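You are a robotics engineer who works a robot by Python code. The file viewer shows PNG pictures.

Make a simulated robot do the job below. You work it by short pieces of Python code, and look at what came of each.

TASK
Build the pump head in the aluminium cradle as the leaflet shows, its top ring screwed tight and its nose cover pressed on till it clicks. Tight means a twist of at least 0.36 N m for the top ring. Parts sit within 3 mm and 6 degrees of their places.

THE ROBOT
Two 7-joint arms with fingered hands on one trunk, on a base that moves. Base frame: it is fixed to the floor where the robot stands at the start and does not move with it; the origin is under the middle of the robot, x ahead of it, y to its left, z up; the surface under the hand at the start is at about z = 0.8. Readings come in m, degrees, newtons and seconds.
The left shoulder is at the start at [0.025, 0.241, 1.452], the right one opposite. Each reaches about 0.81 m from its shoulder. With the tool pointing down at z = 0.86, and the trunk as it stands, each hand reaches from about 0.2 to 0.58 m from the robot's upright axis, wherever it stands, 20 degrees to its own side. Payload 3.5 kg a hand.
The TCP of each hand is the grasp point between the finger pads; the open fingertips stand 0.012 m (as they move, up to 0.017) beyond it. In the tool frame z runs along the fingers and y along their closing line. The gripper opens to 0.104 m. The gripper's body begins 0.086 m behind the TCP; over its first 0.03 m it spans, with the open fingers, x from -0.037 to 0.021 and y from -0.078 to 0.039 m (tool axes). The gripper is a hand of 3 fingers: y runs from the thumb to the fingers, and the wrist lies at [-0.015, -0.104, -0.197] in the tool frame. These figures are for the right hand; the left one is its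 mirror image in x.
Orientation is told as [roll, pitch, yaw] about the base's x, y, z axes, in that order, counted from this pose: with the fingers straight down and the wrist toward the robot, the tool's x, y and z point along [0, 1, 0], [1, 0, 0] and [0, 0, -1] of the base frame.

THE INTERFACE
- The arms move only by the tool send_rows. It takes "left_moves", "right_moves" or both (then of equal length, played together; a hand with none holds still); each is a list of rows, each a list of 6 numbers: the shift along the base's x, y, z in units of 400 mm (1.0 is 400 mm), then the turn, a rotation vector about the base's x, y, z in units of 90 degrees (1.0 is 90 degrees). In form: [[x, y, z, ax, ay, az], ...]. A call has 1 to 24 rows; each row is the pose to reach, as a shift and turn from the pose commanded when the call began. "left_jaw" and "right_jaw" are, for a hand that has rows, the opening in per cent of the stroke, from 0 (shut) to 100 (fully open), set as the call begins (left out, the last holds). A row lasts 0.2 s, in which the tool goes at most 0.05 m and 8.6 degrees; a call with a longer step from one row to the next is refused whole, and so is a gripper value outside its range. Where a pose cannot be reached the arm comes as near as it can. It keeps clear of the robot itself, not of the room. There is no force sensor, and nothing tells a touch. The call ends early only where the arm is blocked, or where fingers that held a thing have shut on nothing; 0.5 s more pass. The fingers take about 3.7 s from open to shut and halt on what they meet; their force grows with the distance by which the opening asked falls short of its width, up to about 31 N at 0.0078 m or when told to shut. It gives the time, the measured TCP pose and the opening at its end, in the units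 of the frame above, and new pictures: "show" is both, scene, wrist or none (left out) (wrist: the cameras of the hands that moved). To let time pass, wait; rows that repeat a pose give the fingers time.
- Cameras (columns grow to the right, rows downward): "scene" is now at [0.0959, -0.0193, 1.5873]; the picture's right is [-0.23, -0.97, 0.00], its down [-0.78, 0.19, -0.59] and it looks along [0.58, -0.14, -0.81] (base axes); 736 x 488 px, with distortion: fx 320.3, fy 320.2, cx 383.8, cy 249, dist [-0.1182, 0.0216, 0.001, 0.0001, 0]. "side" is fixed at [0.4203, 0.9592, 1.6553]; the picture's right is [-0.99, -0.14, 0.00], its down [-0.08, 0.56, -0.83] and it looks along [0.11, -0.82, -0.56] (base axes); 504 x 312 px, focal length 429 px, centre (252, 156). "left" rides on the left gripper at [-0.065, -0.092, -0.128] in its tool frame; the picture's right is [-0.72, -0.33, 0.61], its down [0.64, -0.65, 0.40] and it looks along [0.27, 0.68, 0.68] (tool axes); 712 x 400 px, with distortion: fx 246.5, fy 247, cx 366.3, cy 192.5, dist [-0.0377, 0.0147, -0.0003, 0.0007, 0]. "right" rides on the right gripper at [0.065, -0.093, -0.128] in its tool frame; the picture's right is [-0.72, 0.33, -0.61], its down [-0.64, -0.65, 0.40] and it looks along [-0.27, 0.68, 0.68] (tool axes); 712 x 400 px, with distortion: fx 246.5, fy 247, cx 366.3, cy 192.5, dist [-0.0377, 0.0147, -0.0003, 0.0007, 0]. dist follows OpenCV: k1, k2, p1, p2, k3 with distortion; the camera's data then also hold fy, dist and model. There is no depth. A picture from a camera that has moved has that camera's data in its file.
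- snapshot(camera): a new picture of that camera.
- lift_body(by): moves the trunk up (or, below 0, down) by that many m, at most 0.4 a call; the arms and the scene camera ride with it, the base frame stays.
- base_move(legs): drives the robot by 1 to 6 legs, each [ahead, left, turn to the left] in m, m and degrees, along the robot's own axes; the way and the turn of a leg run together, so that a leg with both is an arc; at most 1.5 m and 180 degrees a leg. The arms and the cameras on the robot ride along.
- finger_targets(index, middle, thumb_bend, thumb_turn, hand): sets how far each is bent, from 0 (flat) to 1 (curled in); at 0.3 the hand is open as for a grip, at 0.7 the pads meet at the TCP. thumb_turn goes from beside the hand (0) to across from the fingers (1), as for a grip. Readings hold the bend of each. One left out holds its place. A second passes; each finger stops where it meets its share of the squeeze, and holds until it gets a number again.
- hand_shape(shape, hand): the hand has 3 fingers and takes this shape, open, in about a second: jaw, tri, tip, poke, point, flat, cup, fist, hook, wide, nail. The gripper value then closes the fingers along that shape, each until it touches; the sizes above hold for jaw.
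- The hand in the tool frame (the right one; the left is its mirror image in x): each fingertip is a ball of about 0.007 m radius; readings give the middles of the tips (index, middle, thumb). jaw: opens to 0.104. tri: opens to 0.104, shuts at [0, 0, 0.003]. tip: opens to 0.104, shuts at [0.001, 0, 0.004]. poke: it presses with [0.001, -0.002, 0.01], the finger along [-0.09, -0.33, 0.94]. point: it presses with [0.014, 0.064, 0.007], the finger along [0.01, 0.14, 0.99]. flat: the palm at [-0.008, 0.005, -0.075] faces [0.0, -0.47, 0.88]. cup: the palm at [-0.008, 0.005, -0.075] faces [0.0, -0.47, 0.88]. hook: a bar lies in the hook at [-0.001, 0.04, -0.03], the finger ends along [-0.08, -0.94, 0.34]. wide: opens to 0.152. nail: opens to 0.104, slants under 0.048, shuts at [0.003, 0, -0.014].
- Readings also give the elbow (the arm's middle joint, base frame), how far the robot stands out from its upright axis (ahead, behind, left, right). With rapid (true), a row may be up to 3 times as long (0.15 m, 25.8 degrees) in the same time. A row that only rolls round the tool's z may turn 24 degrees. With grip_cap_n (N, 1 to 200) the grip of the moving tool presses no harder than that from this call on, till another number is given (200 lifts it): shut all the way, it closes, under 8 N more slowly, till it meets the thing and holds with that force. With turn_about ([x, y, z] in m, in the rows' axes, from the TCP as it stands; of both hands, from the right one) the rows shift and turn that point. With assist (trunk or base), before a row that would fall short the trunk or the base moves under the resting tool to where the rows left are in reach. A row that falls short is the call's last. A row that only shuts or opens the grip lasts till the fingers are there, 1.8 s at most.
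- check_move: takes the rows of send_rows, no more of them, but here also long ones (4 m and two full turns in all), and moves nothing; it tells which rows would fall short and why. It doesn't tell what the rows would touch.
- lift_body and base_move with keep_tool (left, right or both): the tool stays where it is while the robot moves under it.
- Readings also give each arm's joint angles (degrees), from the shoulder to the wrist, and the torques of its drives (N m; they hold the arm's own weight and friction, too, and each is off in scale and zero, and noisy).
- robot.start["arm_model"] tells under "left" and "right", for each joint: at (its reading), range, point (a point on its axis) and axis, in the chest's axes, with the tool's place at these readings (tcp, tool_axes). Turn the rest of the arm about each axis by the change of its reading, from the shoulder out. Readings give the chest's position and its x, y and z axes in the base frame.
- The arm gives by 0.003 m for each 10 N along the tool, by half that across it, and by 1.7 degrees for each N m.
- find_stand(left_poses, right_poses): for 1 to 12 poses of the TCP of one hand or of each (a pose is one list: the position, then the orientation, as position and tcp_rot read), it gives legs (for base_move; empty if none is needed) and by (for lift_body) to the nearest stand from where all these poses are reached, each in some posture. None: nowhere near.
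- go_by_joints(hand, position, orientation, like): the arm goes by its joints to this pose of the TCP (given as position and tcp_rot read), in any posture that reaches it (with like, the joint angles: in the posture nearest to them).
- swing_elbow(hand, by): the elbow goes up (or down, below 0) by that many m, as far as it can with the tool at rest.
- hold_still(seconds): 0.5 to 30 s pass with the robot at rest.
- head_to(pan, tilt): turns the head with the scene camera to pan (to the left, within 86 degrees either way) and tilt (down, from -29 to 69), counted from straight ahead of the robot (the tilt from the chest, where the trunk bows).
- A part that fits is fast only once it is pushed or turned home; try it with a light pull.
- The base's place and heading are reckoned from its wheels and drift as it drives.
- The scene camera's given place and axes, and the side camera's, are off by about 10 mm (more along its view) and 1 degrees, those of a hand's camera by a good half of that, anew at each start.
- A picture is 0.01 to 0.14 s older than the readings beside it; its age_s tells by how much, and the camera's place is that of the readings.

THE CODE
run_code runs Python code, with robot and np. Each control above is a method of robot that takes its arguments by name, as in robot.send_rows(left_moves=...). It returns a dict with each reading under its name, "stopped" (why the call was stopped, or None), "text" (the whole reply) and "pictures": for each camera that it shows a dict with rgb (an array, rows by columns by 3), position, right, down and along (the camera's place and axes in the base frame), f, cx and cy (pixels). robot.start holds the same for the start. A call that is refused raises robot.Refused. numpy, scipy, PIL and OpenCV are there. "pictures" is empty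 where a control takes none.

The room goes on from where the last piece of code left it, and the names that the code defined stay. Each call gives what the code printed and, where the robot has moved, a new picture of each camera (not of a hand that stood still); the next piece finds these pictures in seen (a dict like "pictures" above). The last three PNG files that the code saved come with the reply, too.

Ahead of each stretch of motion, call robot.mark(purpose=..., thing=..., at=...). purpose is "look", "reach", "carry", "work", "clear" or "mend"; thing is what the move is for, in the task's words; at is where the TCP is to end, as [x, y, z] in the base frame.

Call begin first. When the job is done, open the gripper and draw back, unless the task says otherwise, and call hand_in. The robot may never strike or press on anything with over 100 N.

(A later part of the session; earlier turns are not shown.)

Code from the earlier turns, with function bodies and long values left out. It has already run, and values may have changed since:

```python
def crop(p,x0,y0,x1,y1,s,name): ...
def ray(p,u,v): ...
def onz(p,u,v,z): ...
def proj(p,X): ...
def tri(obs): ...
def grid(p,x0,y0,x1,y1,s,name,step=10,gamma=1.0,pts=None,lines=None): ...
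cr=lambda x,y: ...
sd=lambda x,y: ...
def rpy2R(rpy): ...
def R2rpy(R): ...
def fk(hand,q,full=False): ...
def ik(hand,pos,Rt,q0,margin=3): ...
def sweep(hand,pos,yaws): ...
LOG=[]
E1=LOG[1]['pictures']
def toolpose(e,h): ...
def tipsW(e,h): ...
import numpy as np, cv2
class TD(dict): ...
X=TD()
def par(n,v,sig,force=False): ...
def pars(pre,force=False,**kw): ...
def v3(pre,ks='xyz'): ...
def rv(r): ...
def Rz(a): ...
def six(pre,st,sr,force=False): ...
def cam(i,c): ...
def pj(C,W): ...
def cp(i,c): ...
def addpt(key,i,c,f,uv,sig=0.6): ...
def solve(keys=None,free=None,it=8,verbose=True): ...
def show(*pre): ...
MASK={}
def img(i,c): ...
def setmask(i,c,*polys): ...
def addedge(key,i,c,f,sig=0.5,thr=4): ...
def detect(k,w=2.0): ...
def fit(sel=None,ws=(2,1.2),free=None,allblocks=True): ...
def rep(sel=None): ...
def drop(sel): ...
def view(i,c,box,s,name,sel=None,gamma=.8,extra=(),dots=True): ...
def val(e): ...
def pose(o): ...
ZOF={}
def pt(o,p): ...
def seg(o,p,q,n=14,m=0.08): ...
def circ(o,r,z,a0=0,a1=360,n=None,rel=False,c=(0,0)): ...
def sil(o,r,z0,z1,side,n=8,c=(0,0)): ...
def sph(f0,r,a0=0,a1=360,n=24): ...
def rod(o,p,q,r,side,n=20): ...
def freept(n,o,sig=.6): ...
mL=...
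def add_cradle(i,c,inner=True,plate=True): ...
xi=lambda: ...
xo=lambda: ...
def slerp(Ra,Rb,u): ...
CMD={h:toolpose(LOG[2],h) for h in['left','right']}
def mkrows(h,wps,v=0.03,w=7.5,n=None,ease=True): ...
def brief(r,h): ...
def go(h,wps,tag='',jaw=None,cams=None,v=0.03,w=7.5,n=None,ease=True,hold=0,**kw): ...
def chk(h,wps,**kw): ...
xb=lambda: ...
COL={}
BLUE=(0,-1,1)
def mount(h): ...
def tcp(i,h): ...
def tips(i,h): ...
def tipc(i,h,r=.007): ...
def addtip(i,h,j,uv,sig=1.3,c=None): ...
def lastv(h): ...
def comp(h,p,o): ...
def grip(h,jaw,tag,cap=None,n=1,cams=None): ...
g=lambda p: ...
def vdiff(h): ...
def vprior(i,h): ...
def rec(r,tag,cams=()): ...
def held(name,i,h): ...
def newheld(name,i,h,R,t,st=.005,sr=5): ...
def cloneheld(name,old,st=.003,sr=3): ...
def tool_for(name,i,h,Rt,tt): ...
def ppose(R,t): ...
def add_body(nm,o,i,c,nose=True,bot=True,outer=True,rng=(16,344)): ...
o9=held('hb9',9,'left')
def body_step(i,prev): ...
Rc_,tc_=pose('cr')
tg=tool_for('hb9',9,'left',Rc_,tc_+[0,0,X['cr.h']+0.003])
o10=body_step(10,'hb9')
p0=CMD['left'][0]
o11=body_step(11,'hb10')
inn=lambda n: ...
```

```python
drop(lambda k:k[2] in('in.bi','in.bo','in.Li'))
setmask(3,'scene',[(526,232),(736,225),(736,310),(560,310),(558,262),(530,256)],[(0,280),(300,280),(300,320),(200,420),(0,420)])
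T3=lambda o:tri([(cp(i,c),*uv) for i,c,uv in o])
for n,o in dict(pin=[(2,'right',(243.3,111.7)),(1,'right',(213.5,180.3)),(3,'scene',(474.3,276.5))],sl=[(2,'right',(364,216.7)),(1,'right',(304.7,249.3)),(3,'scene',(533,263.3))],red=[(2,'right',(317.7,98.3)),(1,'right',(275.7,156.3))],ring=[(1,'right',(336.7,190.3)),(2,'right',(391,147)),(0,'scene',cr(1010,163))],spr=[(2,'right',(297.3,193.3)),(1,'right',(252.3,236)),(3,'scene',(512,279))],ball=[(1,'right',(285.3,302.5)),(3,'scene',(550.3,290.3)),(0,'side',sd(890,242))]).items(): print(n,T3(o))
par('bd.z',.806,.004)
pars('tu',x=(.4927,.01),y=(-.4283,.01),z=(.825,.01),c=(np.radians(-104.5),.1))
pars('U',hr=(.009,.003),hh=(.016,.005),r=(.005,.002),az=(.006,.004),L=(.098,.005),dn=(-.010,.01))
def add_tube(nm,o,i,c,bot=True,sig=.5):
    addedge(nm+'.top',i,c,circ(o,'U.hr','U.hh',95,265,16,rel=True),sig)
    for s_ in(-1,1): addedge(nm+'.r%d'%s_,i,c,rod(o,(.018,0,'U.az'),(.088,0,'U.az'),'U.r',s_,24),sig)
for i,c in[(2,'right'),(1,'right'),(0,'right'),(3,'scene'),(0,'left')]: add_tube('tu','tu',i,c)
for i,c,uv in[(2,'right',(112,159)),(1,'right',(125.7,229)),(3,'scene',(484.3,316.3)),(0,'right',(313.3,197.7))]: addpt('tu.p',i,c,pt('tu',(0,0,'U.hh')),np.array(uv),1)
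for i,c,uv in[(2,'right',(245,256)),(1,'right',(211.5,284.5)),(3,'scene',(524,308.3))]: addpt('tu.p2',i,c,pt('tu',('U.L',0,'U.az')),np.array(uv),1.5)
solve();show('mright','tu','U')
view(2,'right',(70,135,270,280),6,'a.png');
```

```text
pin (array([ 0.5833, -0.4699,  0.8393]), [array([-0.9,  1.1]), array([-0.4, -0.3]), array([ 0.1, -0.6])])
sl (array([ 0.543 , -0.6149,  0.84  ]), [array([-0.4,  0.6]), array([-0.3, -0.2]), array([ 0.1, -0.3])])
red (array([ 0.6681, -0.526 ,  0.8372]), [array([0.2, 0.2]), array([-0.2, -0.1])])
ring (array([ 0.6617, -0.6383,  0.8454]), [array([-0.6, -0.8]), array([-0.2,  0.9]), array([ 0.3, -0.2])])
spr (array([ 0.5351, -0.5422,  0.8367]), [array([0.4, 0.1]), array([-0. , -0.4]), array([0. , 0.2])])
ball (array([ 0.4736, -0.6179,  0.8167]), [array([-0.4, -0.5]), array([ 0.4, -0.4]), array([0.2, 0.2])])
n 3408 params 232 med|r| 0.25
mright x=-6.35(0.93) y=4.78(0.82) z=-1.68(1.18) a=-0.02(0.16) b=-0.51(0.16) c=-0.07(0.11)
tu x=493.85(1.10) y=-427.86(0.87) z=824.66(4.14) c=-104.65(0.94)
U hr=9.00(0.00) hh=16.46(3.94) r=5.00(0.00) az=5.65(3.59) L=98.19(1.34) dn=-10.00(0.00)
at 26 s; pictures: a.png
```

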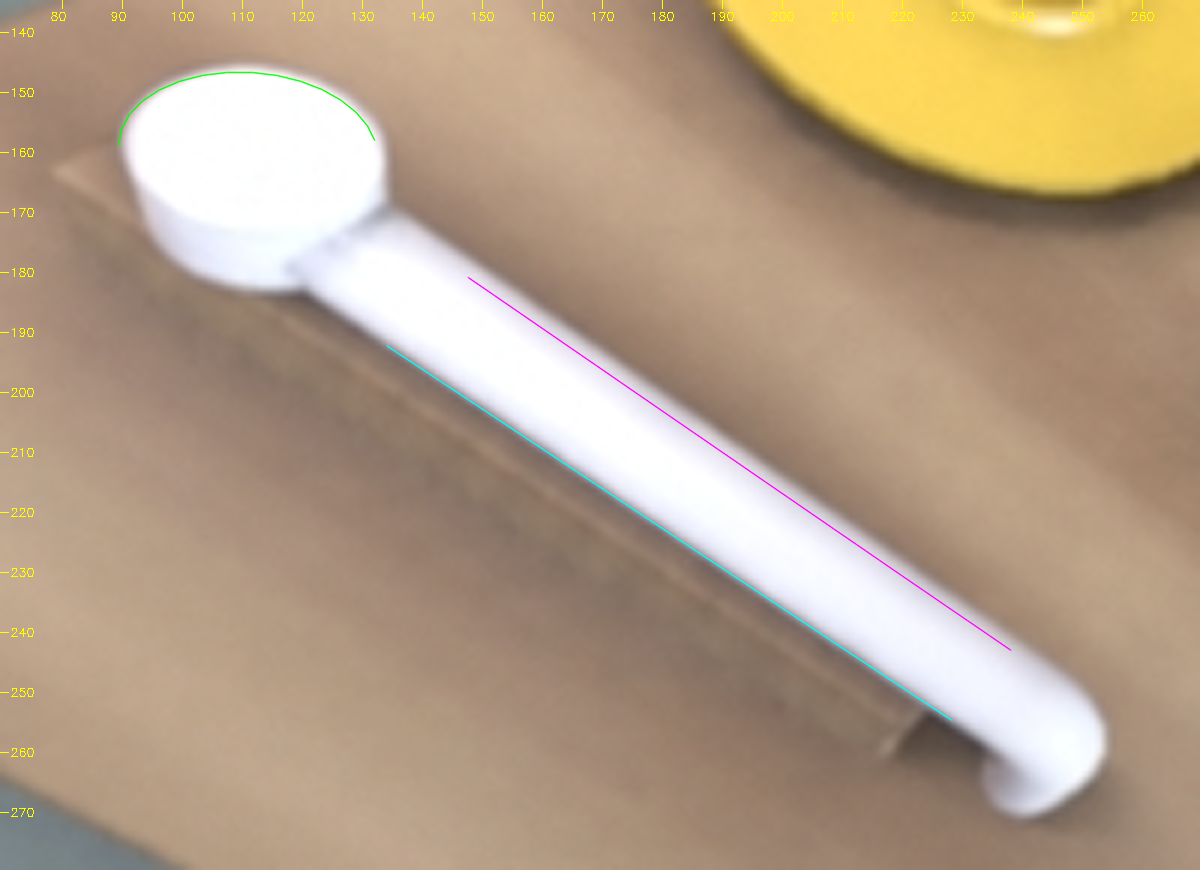

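```python
addedge('tu.bot',2,'right',circ('tu','U.hr',0,185,290,12));addedge('tu.bot',1,'right',circ('tu','U.hr',0,200,300,10));addedge('tu.bot',0,'left',circ('tu','U.hr',0,-60,60,10,rel=True))
addedge('tu.el',2,'right',sph(pt('tu',('U.L',0,'U.az')),'U.r',-10,70,8));addedge('tu.el',1,'right',sph(pt('tu',('U.L',0,'U.az')),'U.r',-30,50,8))
addedge('tu.dn',2,'right',circ('tu','U.r','U.dn',-80,80,10,rel=True,c=('U.L',0)))
pars('ye',x=(.5833,.01),y=(-.47,.01),z=(.827,.01),c=(np.radians(-15),.2),a=(0,.1),b=(0,.1))
pars('Y',r=(.044,.005),pr=(.007,.003),ph=(.012,.005),rr=(.015,.003),rh=(.003,.003))
pars('sl',x=(.543,.01),y=(-.615,.01));ZOF['sl']='bd.z';pars('S',ri=(.018,.005),ro=(.025,.005),h=(.034,.01))
pars('re',x=(.668,.01),y=(-.526,.01));ZOF['re']='bd.z';pars('E',r=(.021,.005),rf=(.026,.005),h=(.031,.01),hf=(.003,.002))
pars('ri',x=(.662,.01),y=(-.638,.01));ZOF['ri']='bd.z';pars('G',ro=(.054,.005),h=(.028,.01),rc=(.028,.005),ri=(.023,.005),hc=(.039,.01))
YEL=(.5,.5,-1);RED=(1,-1,0)
for i,c in[(2,'right'),(1,'right'),(0,'right'),(3,'scene'),(1,'left'),(2,'left'),(3,'left')]:
    addedge('ye.r',i,c,circ('ye','Y.r',0,20,340),sig=1);COL[i,c,'ye.r']=YEL
for i,c in[(2,'right'),(1,'right'),(3,'scene')]:
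    addedge('sl.in',i,c,circ('sl','S.ri','S.h',n=36));addedge('sl.top',i,c,circ('sl','S.ro','S.h',95,265,18,rel=True));addedge('sl.bot',i,c,circ('sl','S.ro',0,-80,80,18,rel=True))
for i,c in[(2,'right'),(1,'right'),(3,'scene'),(1,'left')]:
    addedge('re.top',i,c,circ('re','E.r','E.h',100,260,18,rel=True));addedge('re.bot',i,c,circ('re','E.rf',0,-85,85,18,rel=True));COL[i,c,'re.top']=COL[i,c,'re.bot']=RED
    addedge('ri.top',i,c,circ('ri','G.ro','G.h',215,268,12,rel=True));addedge('ri.top2',i,c,circ('ri','G.ro','G.h',92,145,12,rel=True));addedge('ri.bot',i,c,circ('ri','G.ro',0,-80,80,24,rel=True))
addpt('ye.pin',2,'right',pt('ye',(0,0,'Y.ph')),np.array([243.3,111.7]),1);addpt('ye.pin',1,'right',pt('ye',(0,0,'Y.ph')),np.array([213.5,180.3]),1)
isp=lambda k:k[2][:3] in('tu.','ye.','sl.','re.','ri.')
fp=lambda n:n.split('.')[0] in('tu','U','ye','Y','sl','S','re','E','ri','G','bd')
fit(isp,ws=(5,3),free=fp);fit(isp,ws=(2,1.2));show('mright','bd','tu','U','ye','Y','sl','S','re','E','ri','G')
view(2,'right',(70,60,420,280),4,'a.png');view(1,'right',(100,130,380,305),5,'b.png');
```

```text
n 1263 params 33 med|r| 0.38
n 1275 params 33 med|r| 0.38
n 4668 params 258 med|r| 0.24
n 4666 params 258 med|r| 0.24
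mright x=-6.57(0.76) y=5.46(0.67) z=-1.26(0.95) a=-0.14(0.13) b=-0.53(0.12) c=-0.09(0.08)
bd z=810.24(0.88)
tu x=493.40(0.59) y=-428.50(0.56) z=827.70(0.84) c=-104.87(0.14)
U hr=8.97(0.09) hh=14.14(0.43) r=5.44(0.04) az=4.78(0.39) L=99.22(0.31) dn=-13.95(0.89)
ye x=584.62(0.68) y=-470.66(0.52) z=821.44(0.76) c=-12.31(8.76) a=-0.60(0.28) b=-1.04(0.32)
Y r=45.15(0.21) pr=7.00(0.00) ph=17.04(1.22) rr=15.00(0.00) rh=3.00(0.00)
sl x=543.40(0.88) y=-615.04(0.75)
S ri=19.92(0.09) ro=28.12(0.15) h=30.51(0.36)
re x=671.25(0.83) y=-527.62(0.56)
E r=21.68(0.34) rf=27.63(0.20) h=27.05(0.51) hf=3.00(0.00)
ri x=659.19(0.98) y=-636.15(0.75)
G ro=54.10(0.21) h=25.07(0.52) rc=28.00(0.00) ri=23.00(0.00) hc=39.00(0.00)
at 26 s; pictures: a.png, b.png
```

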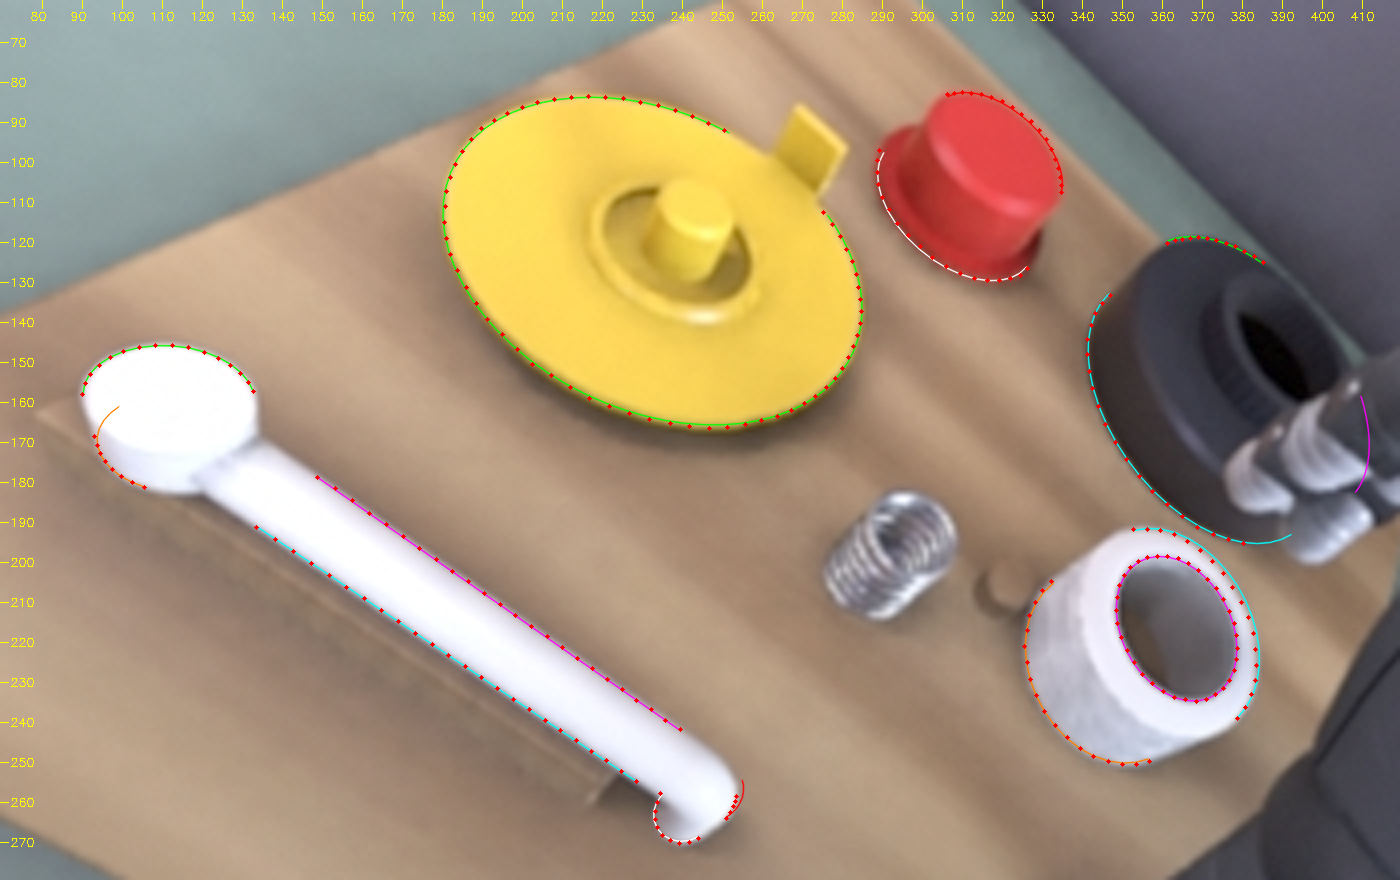

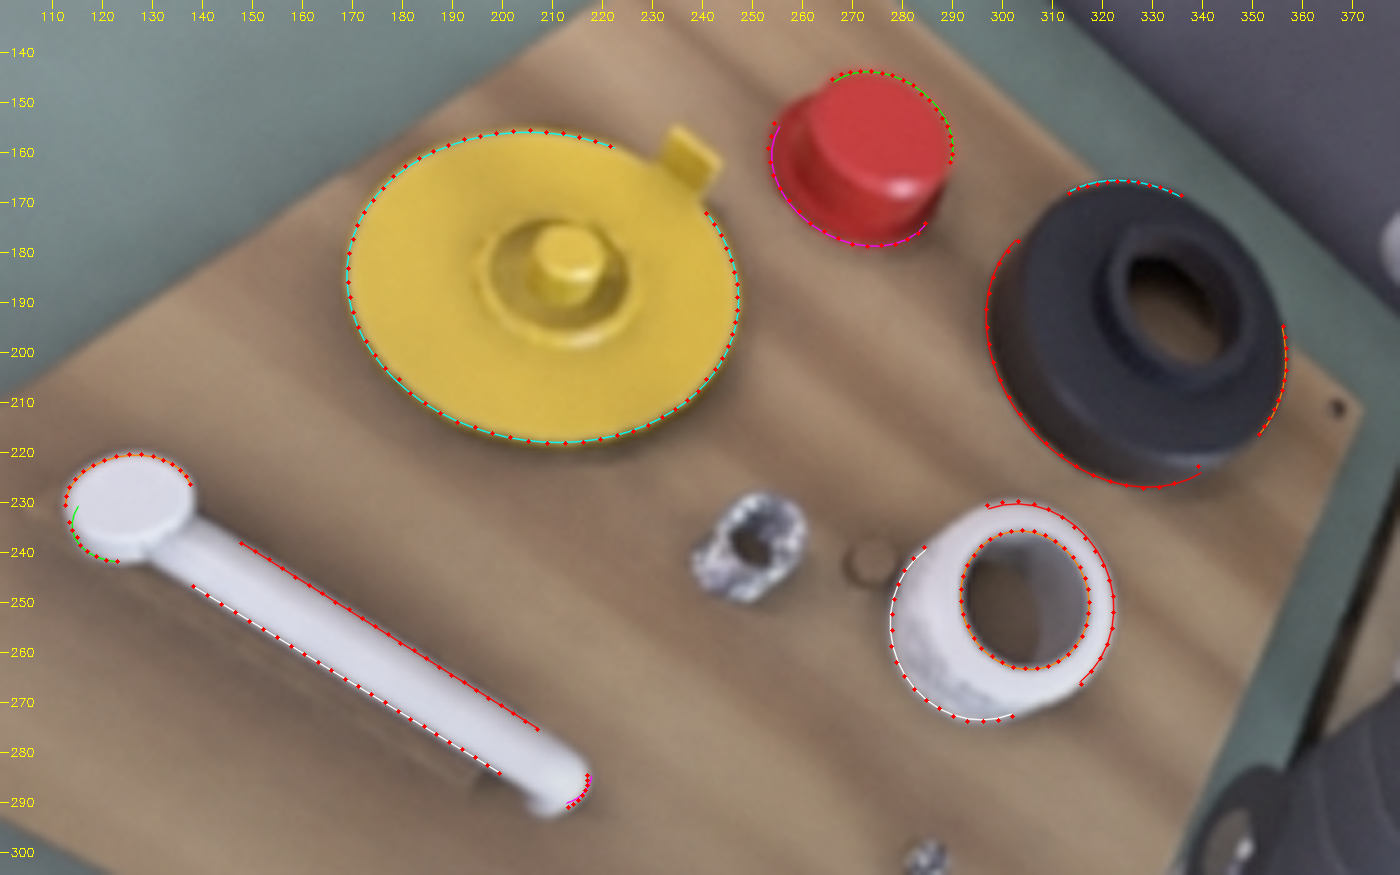

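```python
robot.mark(purpose='clear',thing='pump body',at=[0.615,0.02,0.90])
e=grip('left',78,'L release',cams=[])
p0=CMD['left'][0]
e=go('left',[(p0+[0,0,.035],[0,0,22]),([0.60,-0.12,0.905],[0,0,-20]),([0.615,0.02,0.90],[0,0,-72])],'L parked',v=0.035,w=8)
```

```text
# 12 L release stopped: None
t 28.3 pos [0.6007, -0.2192, 0.8536] rot [1.7, -0.2, 26.2] w 0.1202 bend [0.26, 0.26, 0.04, 0.98]
 tips [[-0.0059, 0.0672, -0.0029], [0.0109, 0.0661, 0.0004], [-0.0001, -0.0672, -0.0026]] 
 q [43.8, -12.3, -85.8, 69.1, 8.3, -106.9, 118.4] tau [12.77, -8.39, 3.88, 4.57, -0.4, -0.39, 0.01] chest [0.2762, -0.0701, 1.3124]
 cmd [ 0.5996 -0.2183  0.8551] [ 1.8 -0.2 26.1]
["left joints allow a turn about the tool's z of: [120.0, 0.0]"]
# 13 L parked stopped: None
t 31.6 pos [0.6143, 0.0186, 0.8984] rot [0.0, -0.1, -72.0] w 0.1182 bend [0.26, 0.26, 0.04, 0.98]
 tips [[-0.0058, 0.0659, -0.0009], [0.0109, 0.0661, 0.0004], [-0.0001, -0.0672, -0.0026]] 
 q [76.8, 60.1, -120.2, 123.7, 29.0, -26.8, 38.2] tau [12.18, 1.63, 5.08, 3.13, -0.04, 0.48, 0.01] chest [0.2756, -0.0693, 1.3128]
 cmd [0.615 0.02  0.9  ] [  0.   0. -72.]
["left joints allow a turn about the tool's z of: [20.0, -100.0]"]
at 32 s; pictures: scene, left, side
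```

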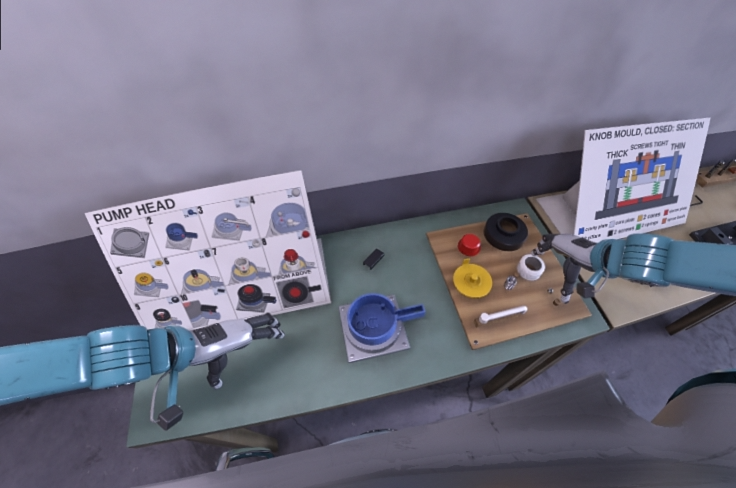

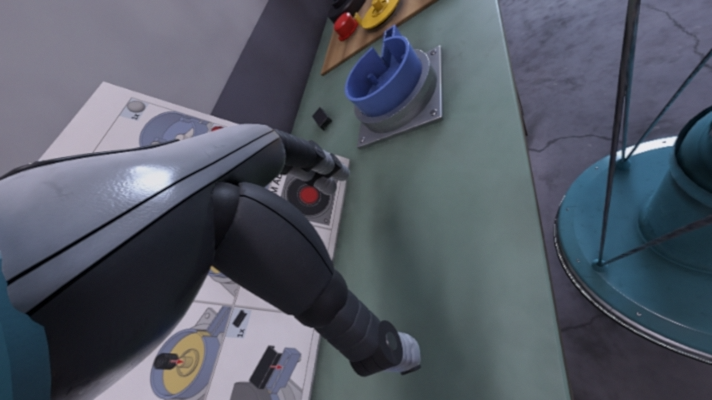

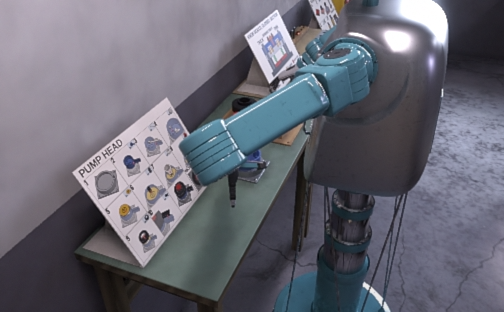

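```python
Rg=rpy2R([0,0,-15]);pg=np.array([X['tu.x'],X['tu.y'],X['tu.z']+0.0142])-Rg@np.array([-.002,.001,0])
robot.mark(purpose='reach',thing='white tube',at=list(map(float,pg)))
e=go('right',[(pg+[0,0,.03],Rg)],'R above tube',jaw=36,v=0.02,cams=['right','left','scene'])
MASK[13,'left']=MASK[5,'left']
pars('bc',x=(.6004,.003),y=(-.2195,.003),z=(.8205,.003),c=(np.radians(-105),.03))
add_body('bc','bc',13,'left',nose=False,bot=False);add_body('bc','bc',13,'scene',nose=False,bot=False,outer=False)
addedge('bc.top',13,'left',circ('bc','B.ro','B.h',16,100));addedge('bc.top2',13,'left',circ('bc','B.ro','B.h',270,344));COL[13,'left','bc.top']=COL[13,'left','bc.top2']=BLUE
addedge('cr.foot',13,'left',circ('cr','cr.ro','cr.hp',-60,60,rel=True),sig=1);addedge('cr.outN',13,'left',circ('cr','cr.ro','cr.h',-70,70,rel=True),sig=1)
fit(lambda k:k[0]==13,ws=(2,1.2));show('bc','cr')
view(13,'left',(310,0,470,160),6,'a.png')
grid(LOG[13]['pictures']['left'],130,290,330,400,6,'b.png')
i=len(LOG)-1;add_tube('tu','tu',i,'right');view(i,'right',(230,160,470,340),5,'c.png',extra=tipc(i,'right'));print(tcp(i,'right')[0]-pg)
```

```text
# 14 R above tube stopped: None
t 33.8 pos [0.4926, -0.4248, 0.8714] rot [0.0, -0.1, -15.0] w 0.0372 bend [0.56, 0.56, 0.55, 1.0]
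 tips [[0.0055, 0.0257, 0.0043], [-0.0115, 0.0253, 0.0038], [-0.0002, -0.0265, 0.0029]] 
 q [-10.5, 59.3, -30.4, 128.1, 5.1, -57.2, 60.9] tau [3.06, 6.52, 3.87, 3.81, -0.29, 0.25, 0.03] chest [0.2769, -0.0697, 1.3122]
 cmd [ 0.493  -0.4263  0.8719] [  0.   0. -15.]
["right joints allow a turn about the tool's z of: [100.0, -40.0]"]
n 4873 params 274 med|r| 0.24
n 4871 params 274 med|r| 0.24
bc x=600.41(0.47) y=-219.53(0.78) z=821.11(0.79) c=-105.05(1.71)
cr x=600.51(0.32) y=-219.04(0.31) c=-104.88(0.13) w=63.69(0.17) hp=6.67(0.51) h=30.79(0.48) hf=19.24(0.57) ri=50.52(0.08) ro=59.80(0.09) nw=10.50(0.18) s=54.98(0.15) hs=7.68(0.67)
[-0.0012  0.0004  0.0297]
at 34 s; pictures: scene, right, side, a.png, b.png, c.png
```

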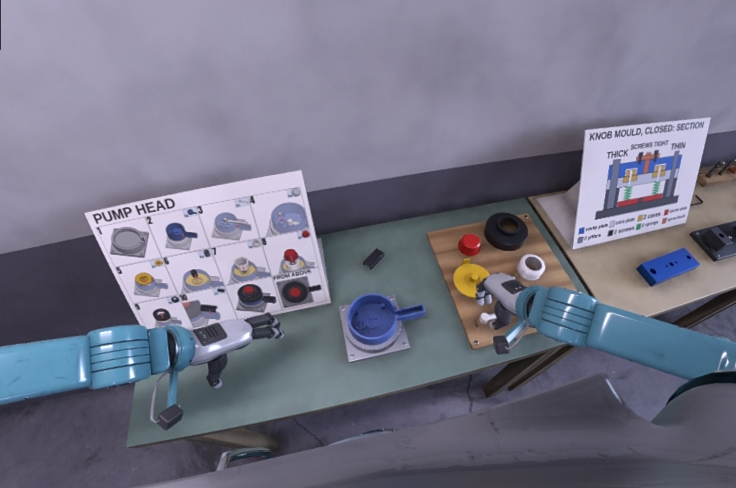

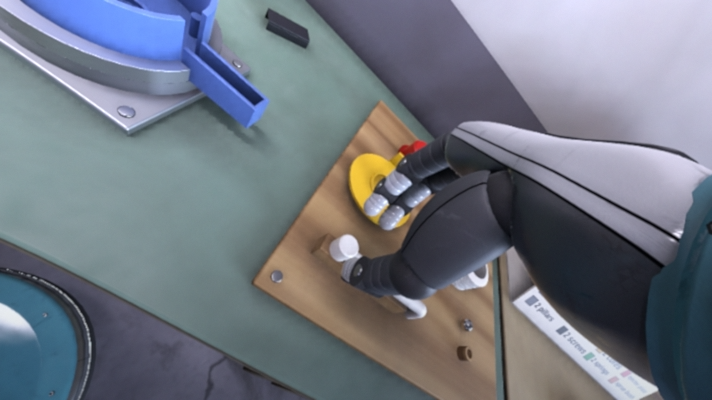

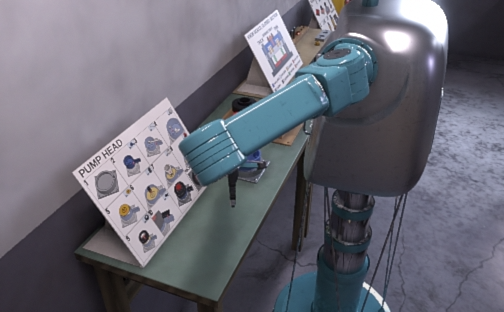

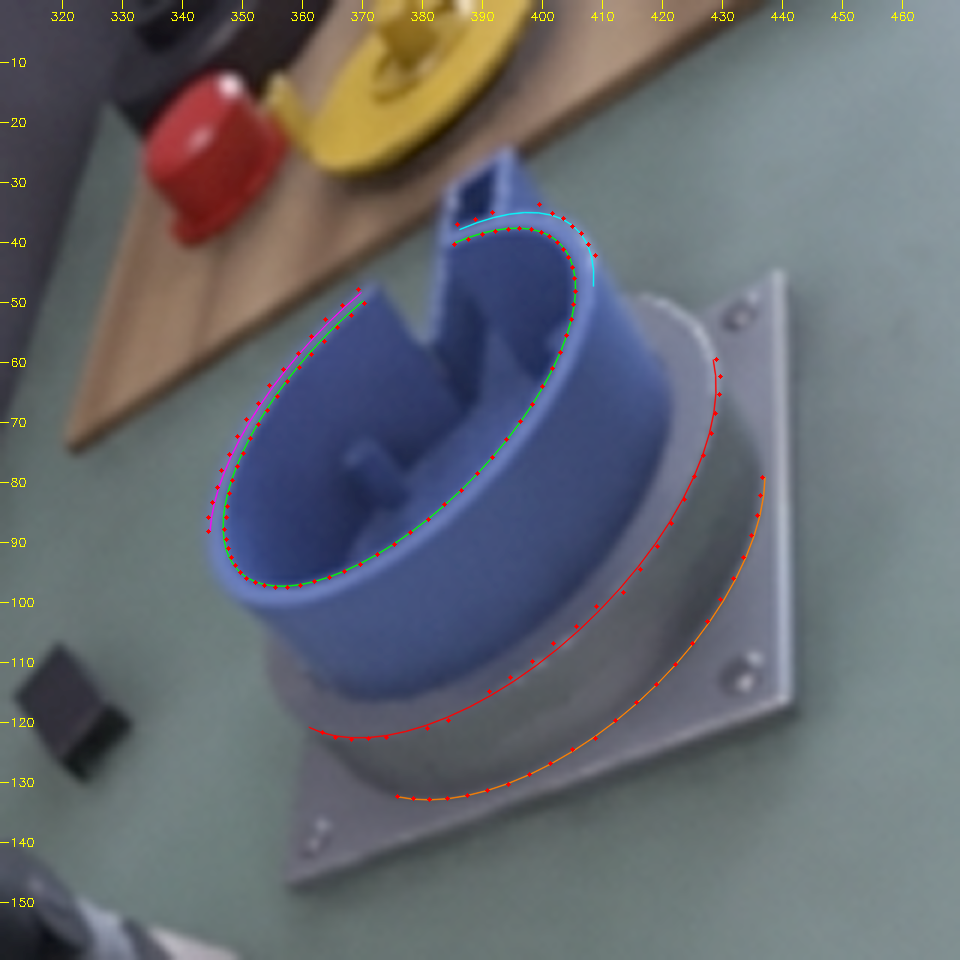

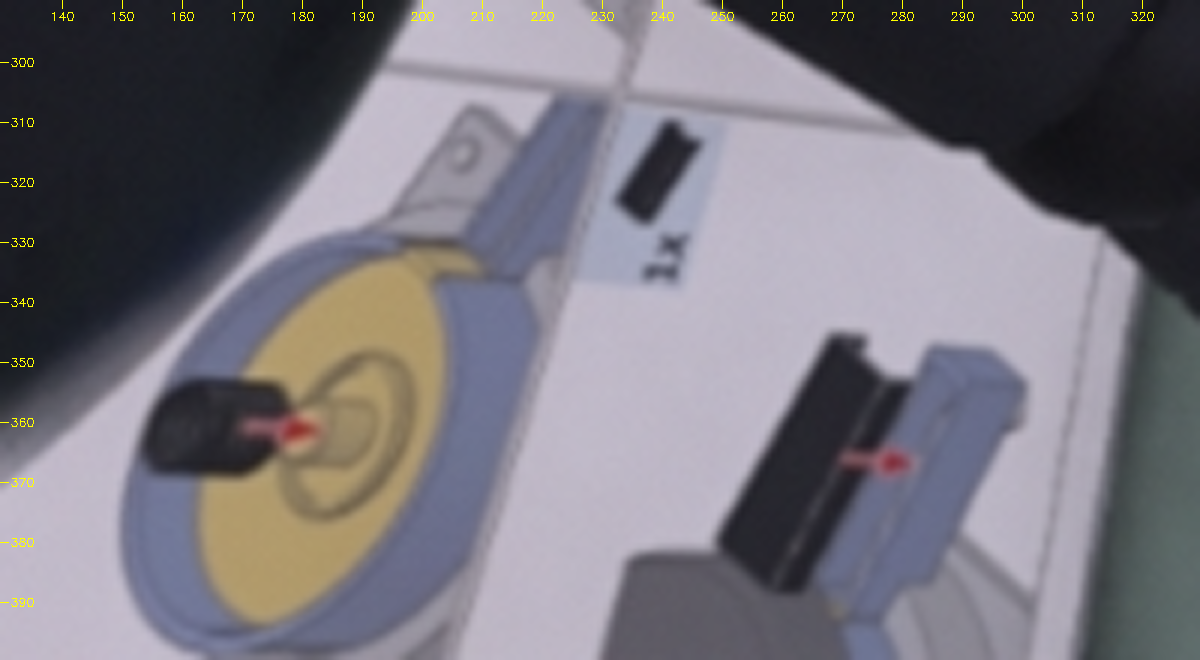

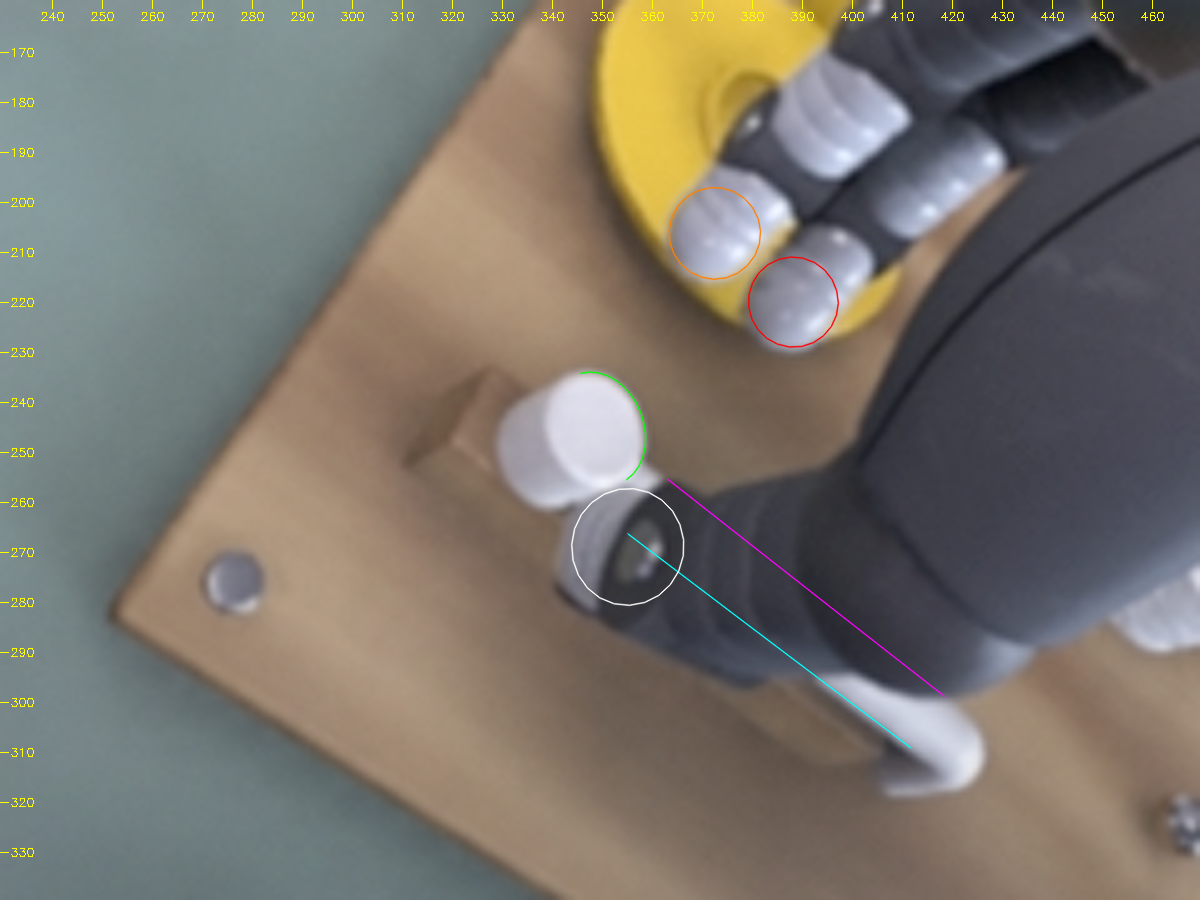

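```python
def ontoolx(i,h,uv,x):
    p,R=tcp(i,h);c=cp(i,h);r=R.T@ray(c,*uv);o=R.T@(c['position']-p);return o+r*(x-o[0])/r[0]
print('DIP',ontoolx(14,'right',(380,184),.0135),'PIP',ontoolx(14,'right',(404,161),.016),'thumbIP',ontoolx(14,'right',(357.5,269.5),.009))
print('open DIP',ontoolx(1,'right',(388,168),.0145),'PIP',ontoolx(1,'right',(407,156.5),.017),'thumbIP',ontoolx(2,'right',(345,298.5),.009))
mR2=[(712,165),(600,135),(470,115),(440,130),(395,160),(370,188),(360,205),(368,218),(385,233),(403,225),(398,250),(362,255),(345,262),(338,278),(375,300),(395,296),(420,301),(445,290),(508,250),(540,315),(650,400),(712,400)]
setmask(14,'right',mR2)
addedge('tu.top',14,'right',circ('tu','U.hr','U.hh',0,360,30,rel=True));addedge('tu.bot',14,'right',circ('tu','U.hr',0,-85,75,14,rel=True))
addedge('tu.r2',14,'right',rod('tu',(.074,0,'U.az'),(.092,0,'U.az'),'U.r',1,8));drop(lambda k:k[0]==14 and k[2] in('tu.r1','tu.r-1'))
addedge('ye.r',14,'right',circ('ye','Y.r',0,20,190),sig=1);COL[14,'right','ye.r']=YEL
addtip(14,'right',0,(372.2,207),.8);addtip(14,'right',1,(388,221),.8)
freept('bFL',[(14,'right',(252.5,281.5))],1)
for n_,y in[('a','B.nw'),('b','B.ni'),('c','-B.ni'),('d','-B.nw')]: addedge('bc.n'+n_,14,'right',seg('bc',(.056,y,'B.nh'),(.106,y,'B.nh'),20,0))
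addedge('bc.nbot',14,'right',seg('bc',(.065,'-B.nw',0),(.106,'-B.nw',0),20,0));addedge('bc.ne0',14,'right',seg('bc',('B.L',-.007,0),('B.L',.007,0),8,0))
addedge('cr.outN',14,'right',circ('cr','cr.ro','cr.h',250,346));addedge('cr.foot',14,'right',circ('cr','cr.ro','cr.hp',250,340),sig=1)
fit(lambda k:k[0]==14,ws=(2,1.2));show('mright','tu','U','bc','v14right')
view(14,'right',(0,0,330,145),4,'a.png');view(14,'right',(310,190,490,370),6,'b.png');
```

```text
DIP [ 0.0135  0.0353 -0.0089] PIP [ 0.016   0.0404 -0.0346] thumbIP [ 0.009  -0.0375 -0.0172]
open DIP [ 0.0145  0.0517 -0.0125] PIP [ 0.017   0.0416 -0.038 ] thumbIP [ 0.009  -0.0537 -0.0163]
n 5098 params 280 med|r| 0.24
n 5096 params 280 med|r| 0.25
mright x=-5.97(0.51) y=4.99(0.51) z=-0.57(0.81) a=-0.12(0.11) b=-0.41(0.10) c=-0.04(0.07)
tu x=493.80(0.50) y=-428.53(0.48) z=827.51(0.69) c=-104.81(0.12)
U hr=9.07(0.06) hh=14.04(0.26) r=5.45(0.04) az=4.78(0.31) L=99.31(0.26) dn=-14.05(0.87)
bc x=600.23(0.41) y=-219.72(0.34) z=820.78(0.66) c=-104.92(0.20)
v14right x=0.70(0.32) y=0.22(0.36) z=-0.27(0.35) a=0.02(0.06) b=0.01(0.06) c=-0.01(0.05)
at 34 s; pictures: a.png, b.png
```

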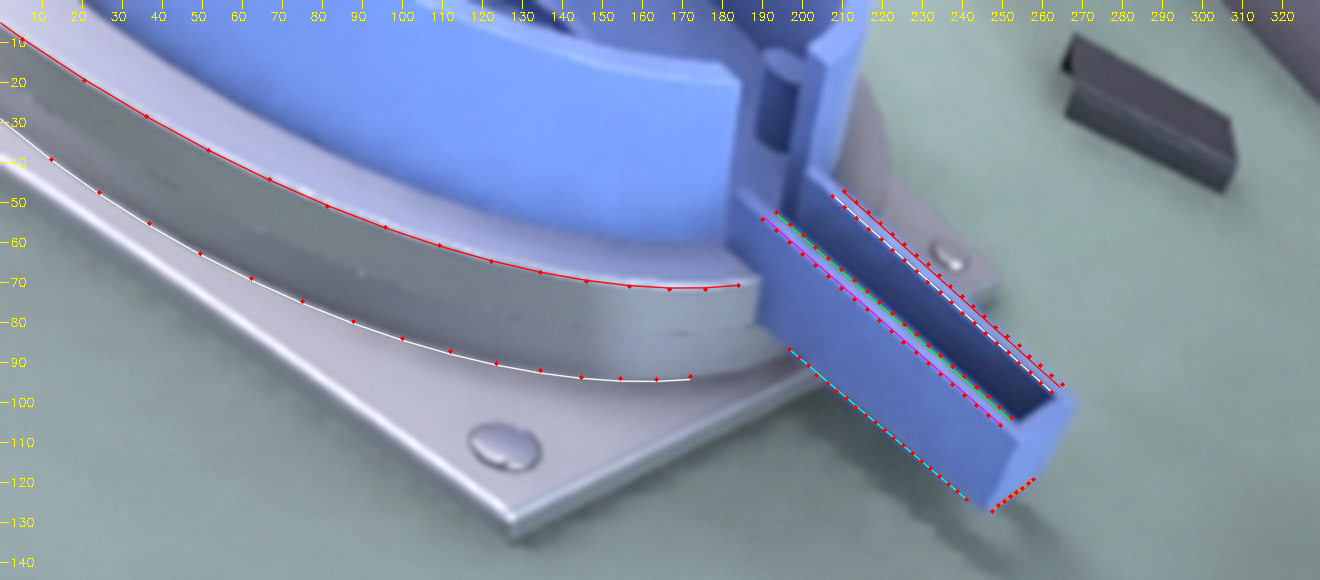

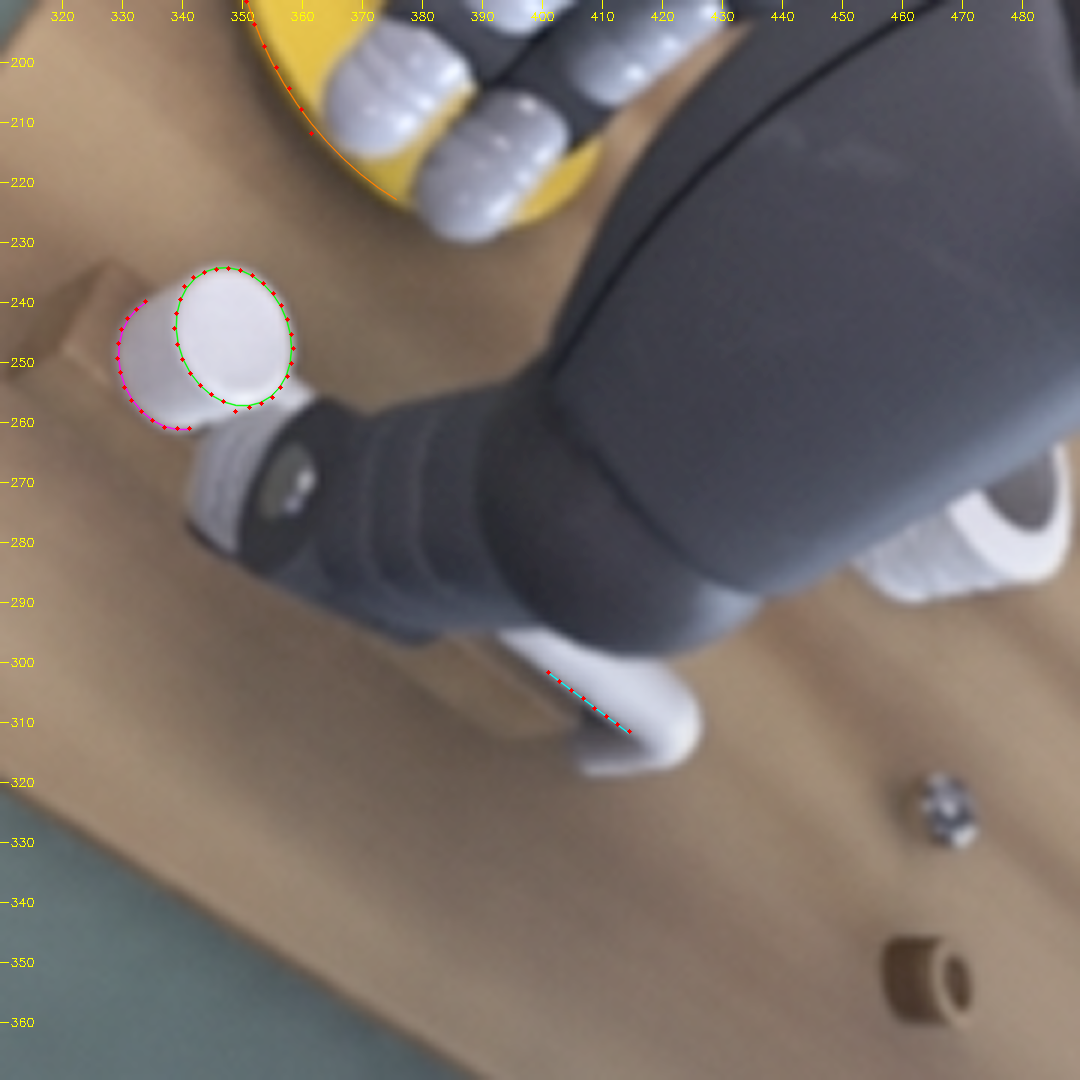

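```python
def onplane(i,c,h,uv,x):
    p,R=tcp(i,h)
    if i==0: Q=Rz(X['s0.c']);p=Q@p+[X['s0.x'],X['s0.y'],0];R=Q@R
    cc_=cp(i,c);r=R.T@ray(cc_,*uv);o=R.T@(cc_['position']-p);return o+r*(x-o[0])/r[0]
for n,uv,x in[('mPIP',(308.8,115.5),.022),('mDIP',(306.7,125.3),.019),('mtip',(308.6,129.8),.0115),('iPIP',(316.3,114.2),-.002),('iDIP',(312.3,122.5),0),('tIP',(354,124.3),.009),('ttip',(355.5,130.2),0)]: print(n,onplane(0,'side','left',uv,x))
for n,uv,x in[('m tip',(388,221),-.0115),('m DIP',(401,204),-.0125),('m PIP',(427,185),-.014),('i DIP',(386,191),.007),('i PIP',(408,168),.009),('t MP',(415,272),0)]: print(n,ontoolx(14,'right',uv,x))
grid(LOG[14]['pictures']['right'],335,115,520,310,6,'a.png',gamma=.55)
grid(LOG[14]['pictures']['scene'],465,262,545,345,12,'b.png',gamma=.6)
```

```text
mPIP [ 0.022   0.061  -0.0431]
mDIP [ 0.019   0.0644 -0.0132]
mtip [0.0115 0.0587 0.0039]
iPIP [-0.002   0.0422 -0.0353]
iDIP [ 0.      0.0506 -0.0117]
tIP [ 0.009  -0.0531 -0.0188]
ttip [-0.     -0.0601  0.003 ]
m tip [-0.0115  0.0246  0.0035]
m DIP [-0.0125  0.0403 -0.0048]
m PIP [-0.014   0.0501 -0.0282]
i DIP [ 0.007   0.0338 -0.0097]
i PIP [ 0.009   0.0434 -0.0313]
t MP [ 0.     -0.0398 -0.0506]
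at 34 s; pictures: a.png, b.png
```

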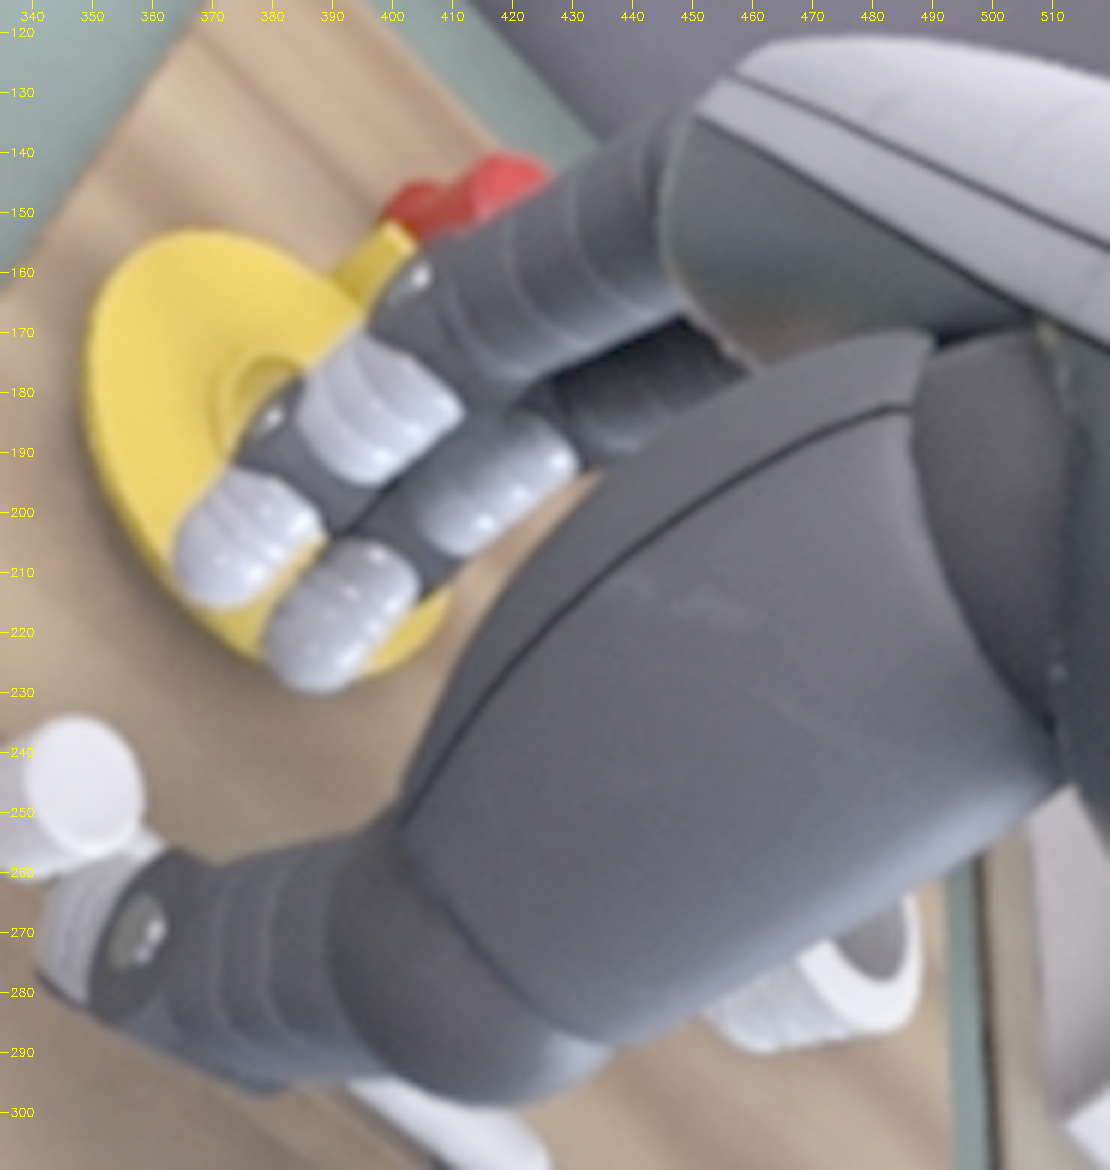

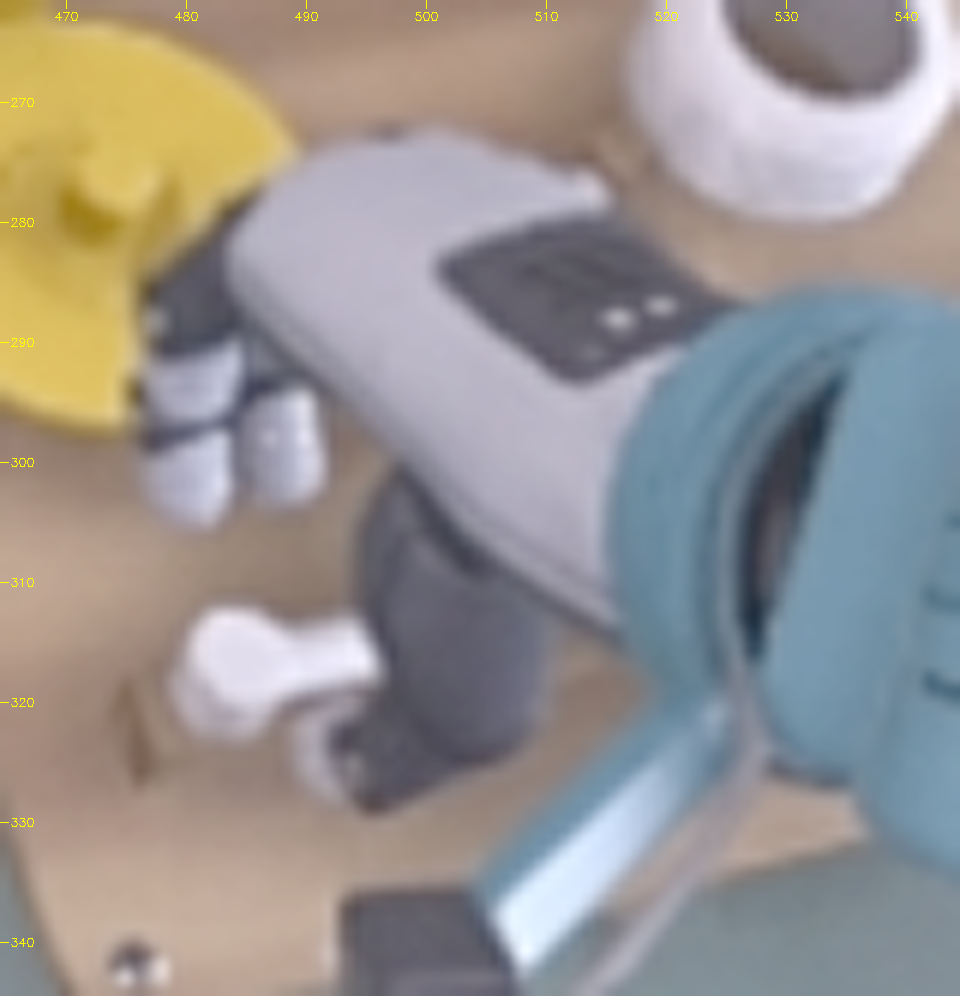

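```python
r=robot.hand_shape(shape='tip',hand='right');brief(r,'right')
pg=np.array([X['tu.x'],X['tu.y'],X['tu.z']+0.0135])-Rg@np.array([.0025,0,0])
e=go('right',[comp('right',pg,Rg)],'R at tube',jaw=30,v=0.005,cams=['right','scene'],hold=1)
i=len(LOG)-1;p,R=tcp(i,'right');print(p-pg,R.T@(pt('tu',(0,0,'U.hh'))()-p))
view(i,'right',(300,140,490,320),6,'a.png',extra=tipc(i,'right')+[circ('tu','U.hr','U.hh'),circ('tu','U.hr',0)]);
```

```text
t 34.7 pos [0.4923, -0.4249, 0.8712] rot [0.1, 0.0, -15.0] w 0.0927 bend [0.31, 0.91, 0.34, 0.98]
 tips [[0.0005, 0.0579, 0.0023], [-0.0098, -0.0037, -0.0428], [0.0002, -0.0585, 0.0021]] 
 q [-10.5, 59.3, -30.3, 128.1, 5.2, -57.1, 60.9] tau [3.33, 6.5, 4.27, 3.75, -0.33, 0.23, -0.03] chest [0.277, -0.0697, 1.3122]
 cmd [ 0.493  -0.4263  0.8719] [  0.   0. -15.]
# 15 R at tube stopped: None
t 36.9 pos [0.4929, -0.4307, 0.8419] rot [0.1, 0.0, -15.0] w 0.0274 bend [0.58, 0.93, 0.59, 1.0]
 tips [[-0.0003, 0.0223, 0.0033], [-0.008, -0.0046, -0.0468], [-0.0005, -0.024, 0.0029]] 
 q [-10.5, 56.3, -31.6, 121.9, 2.9, -52.4, 60.0] tau [3.93, 5.82, 3.85, 3.68, -0.28, 0.19, -0.04] chest [0.277, -0.0697, 1.3122]
 cmd [ 0.4942 -0.431   0.8415] [  0.1   0.1 -15. ]
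["right joints allow a turn about the tool's z of: [110.0, -40.0]"]
[-0.0001 -0.0005 -0.0006] [ 0.003  -0.0001 -0.0011]
at 37 s; pictures: scene, right, side, a.png
```

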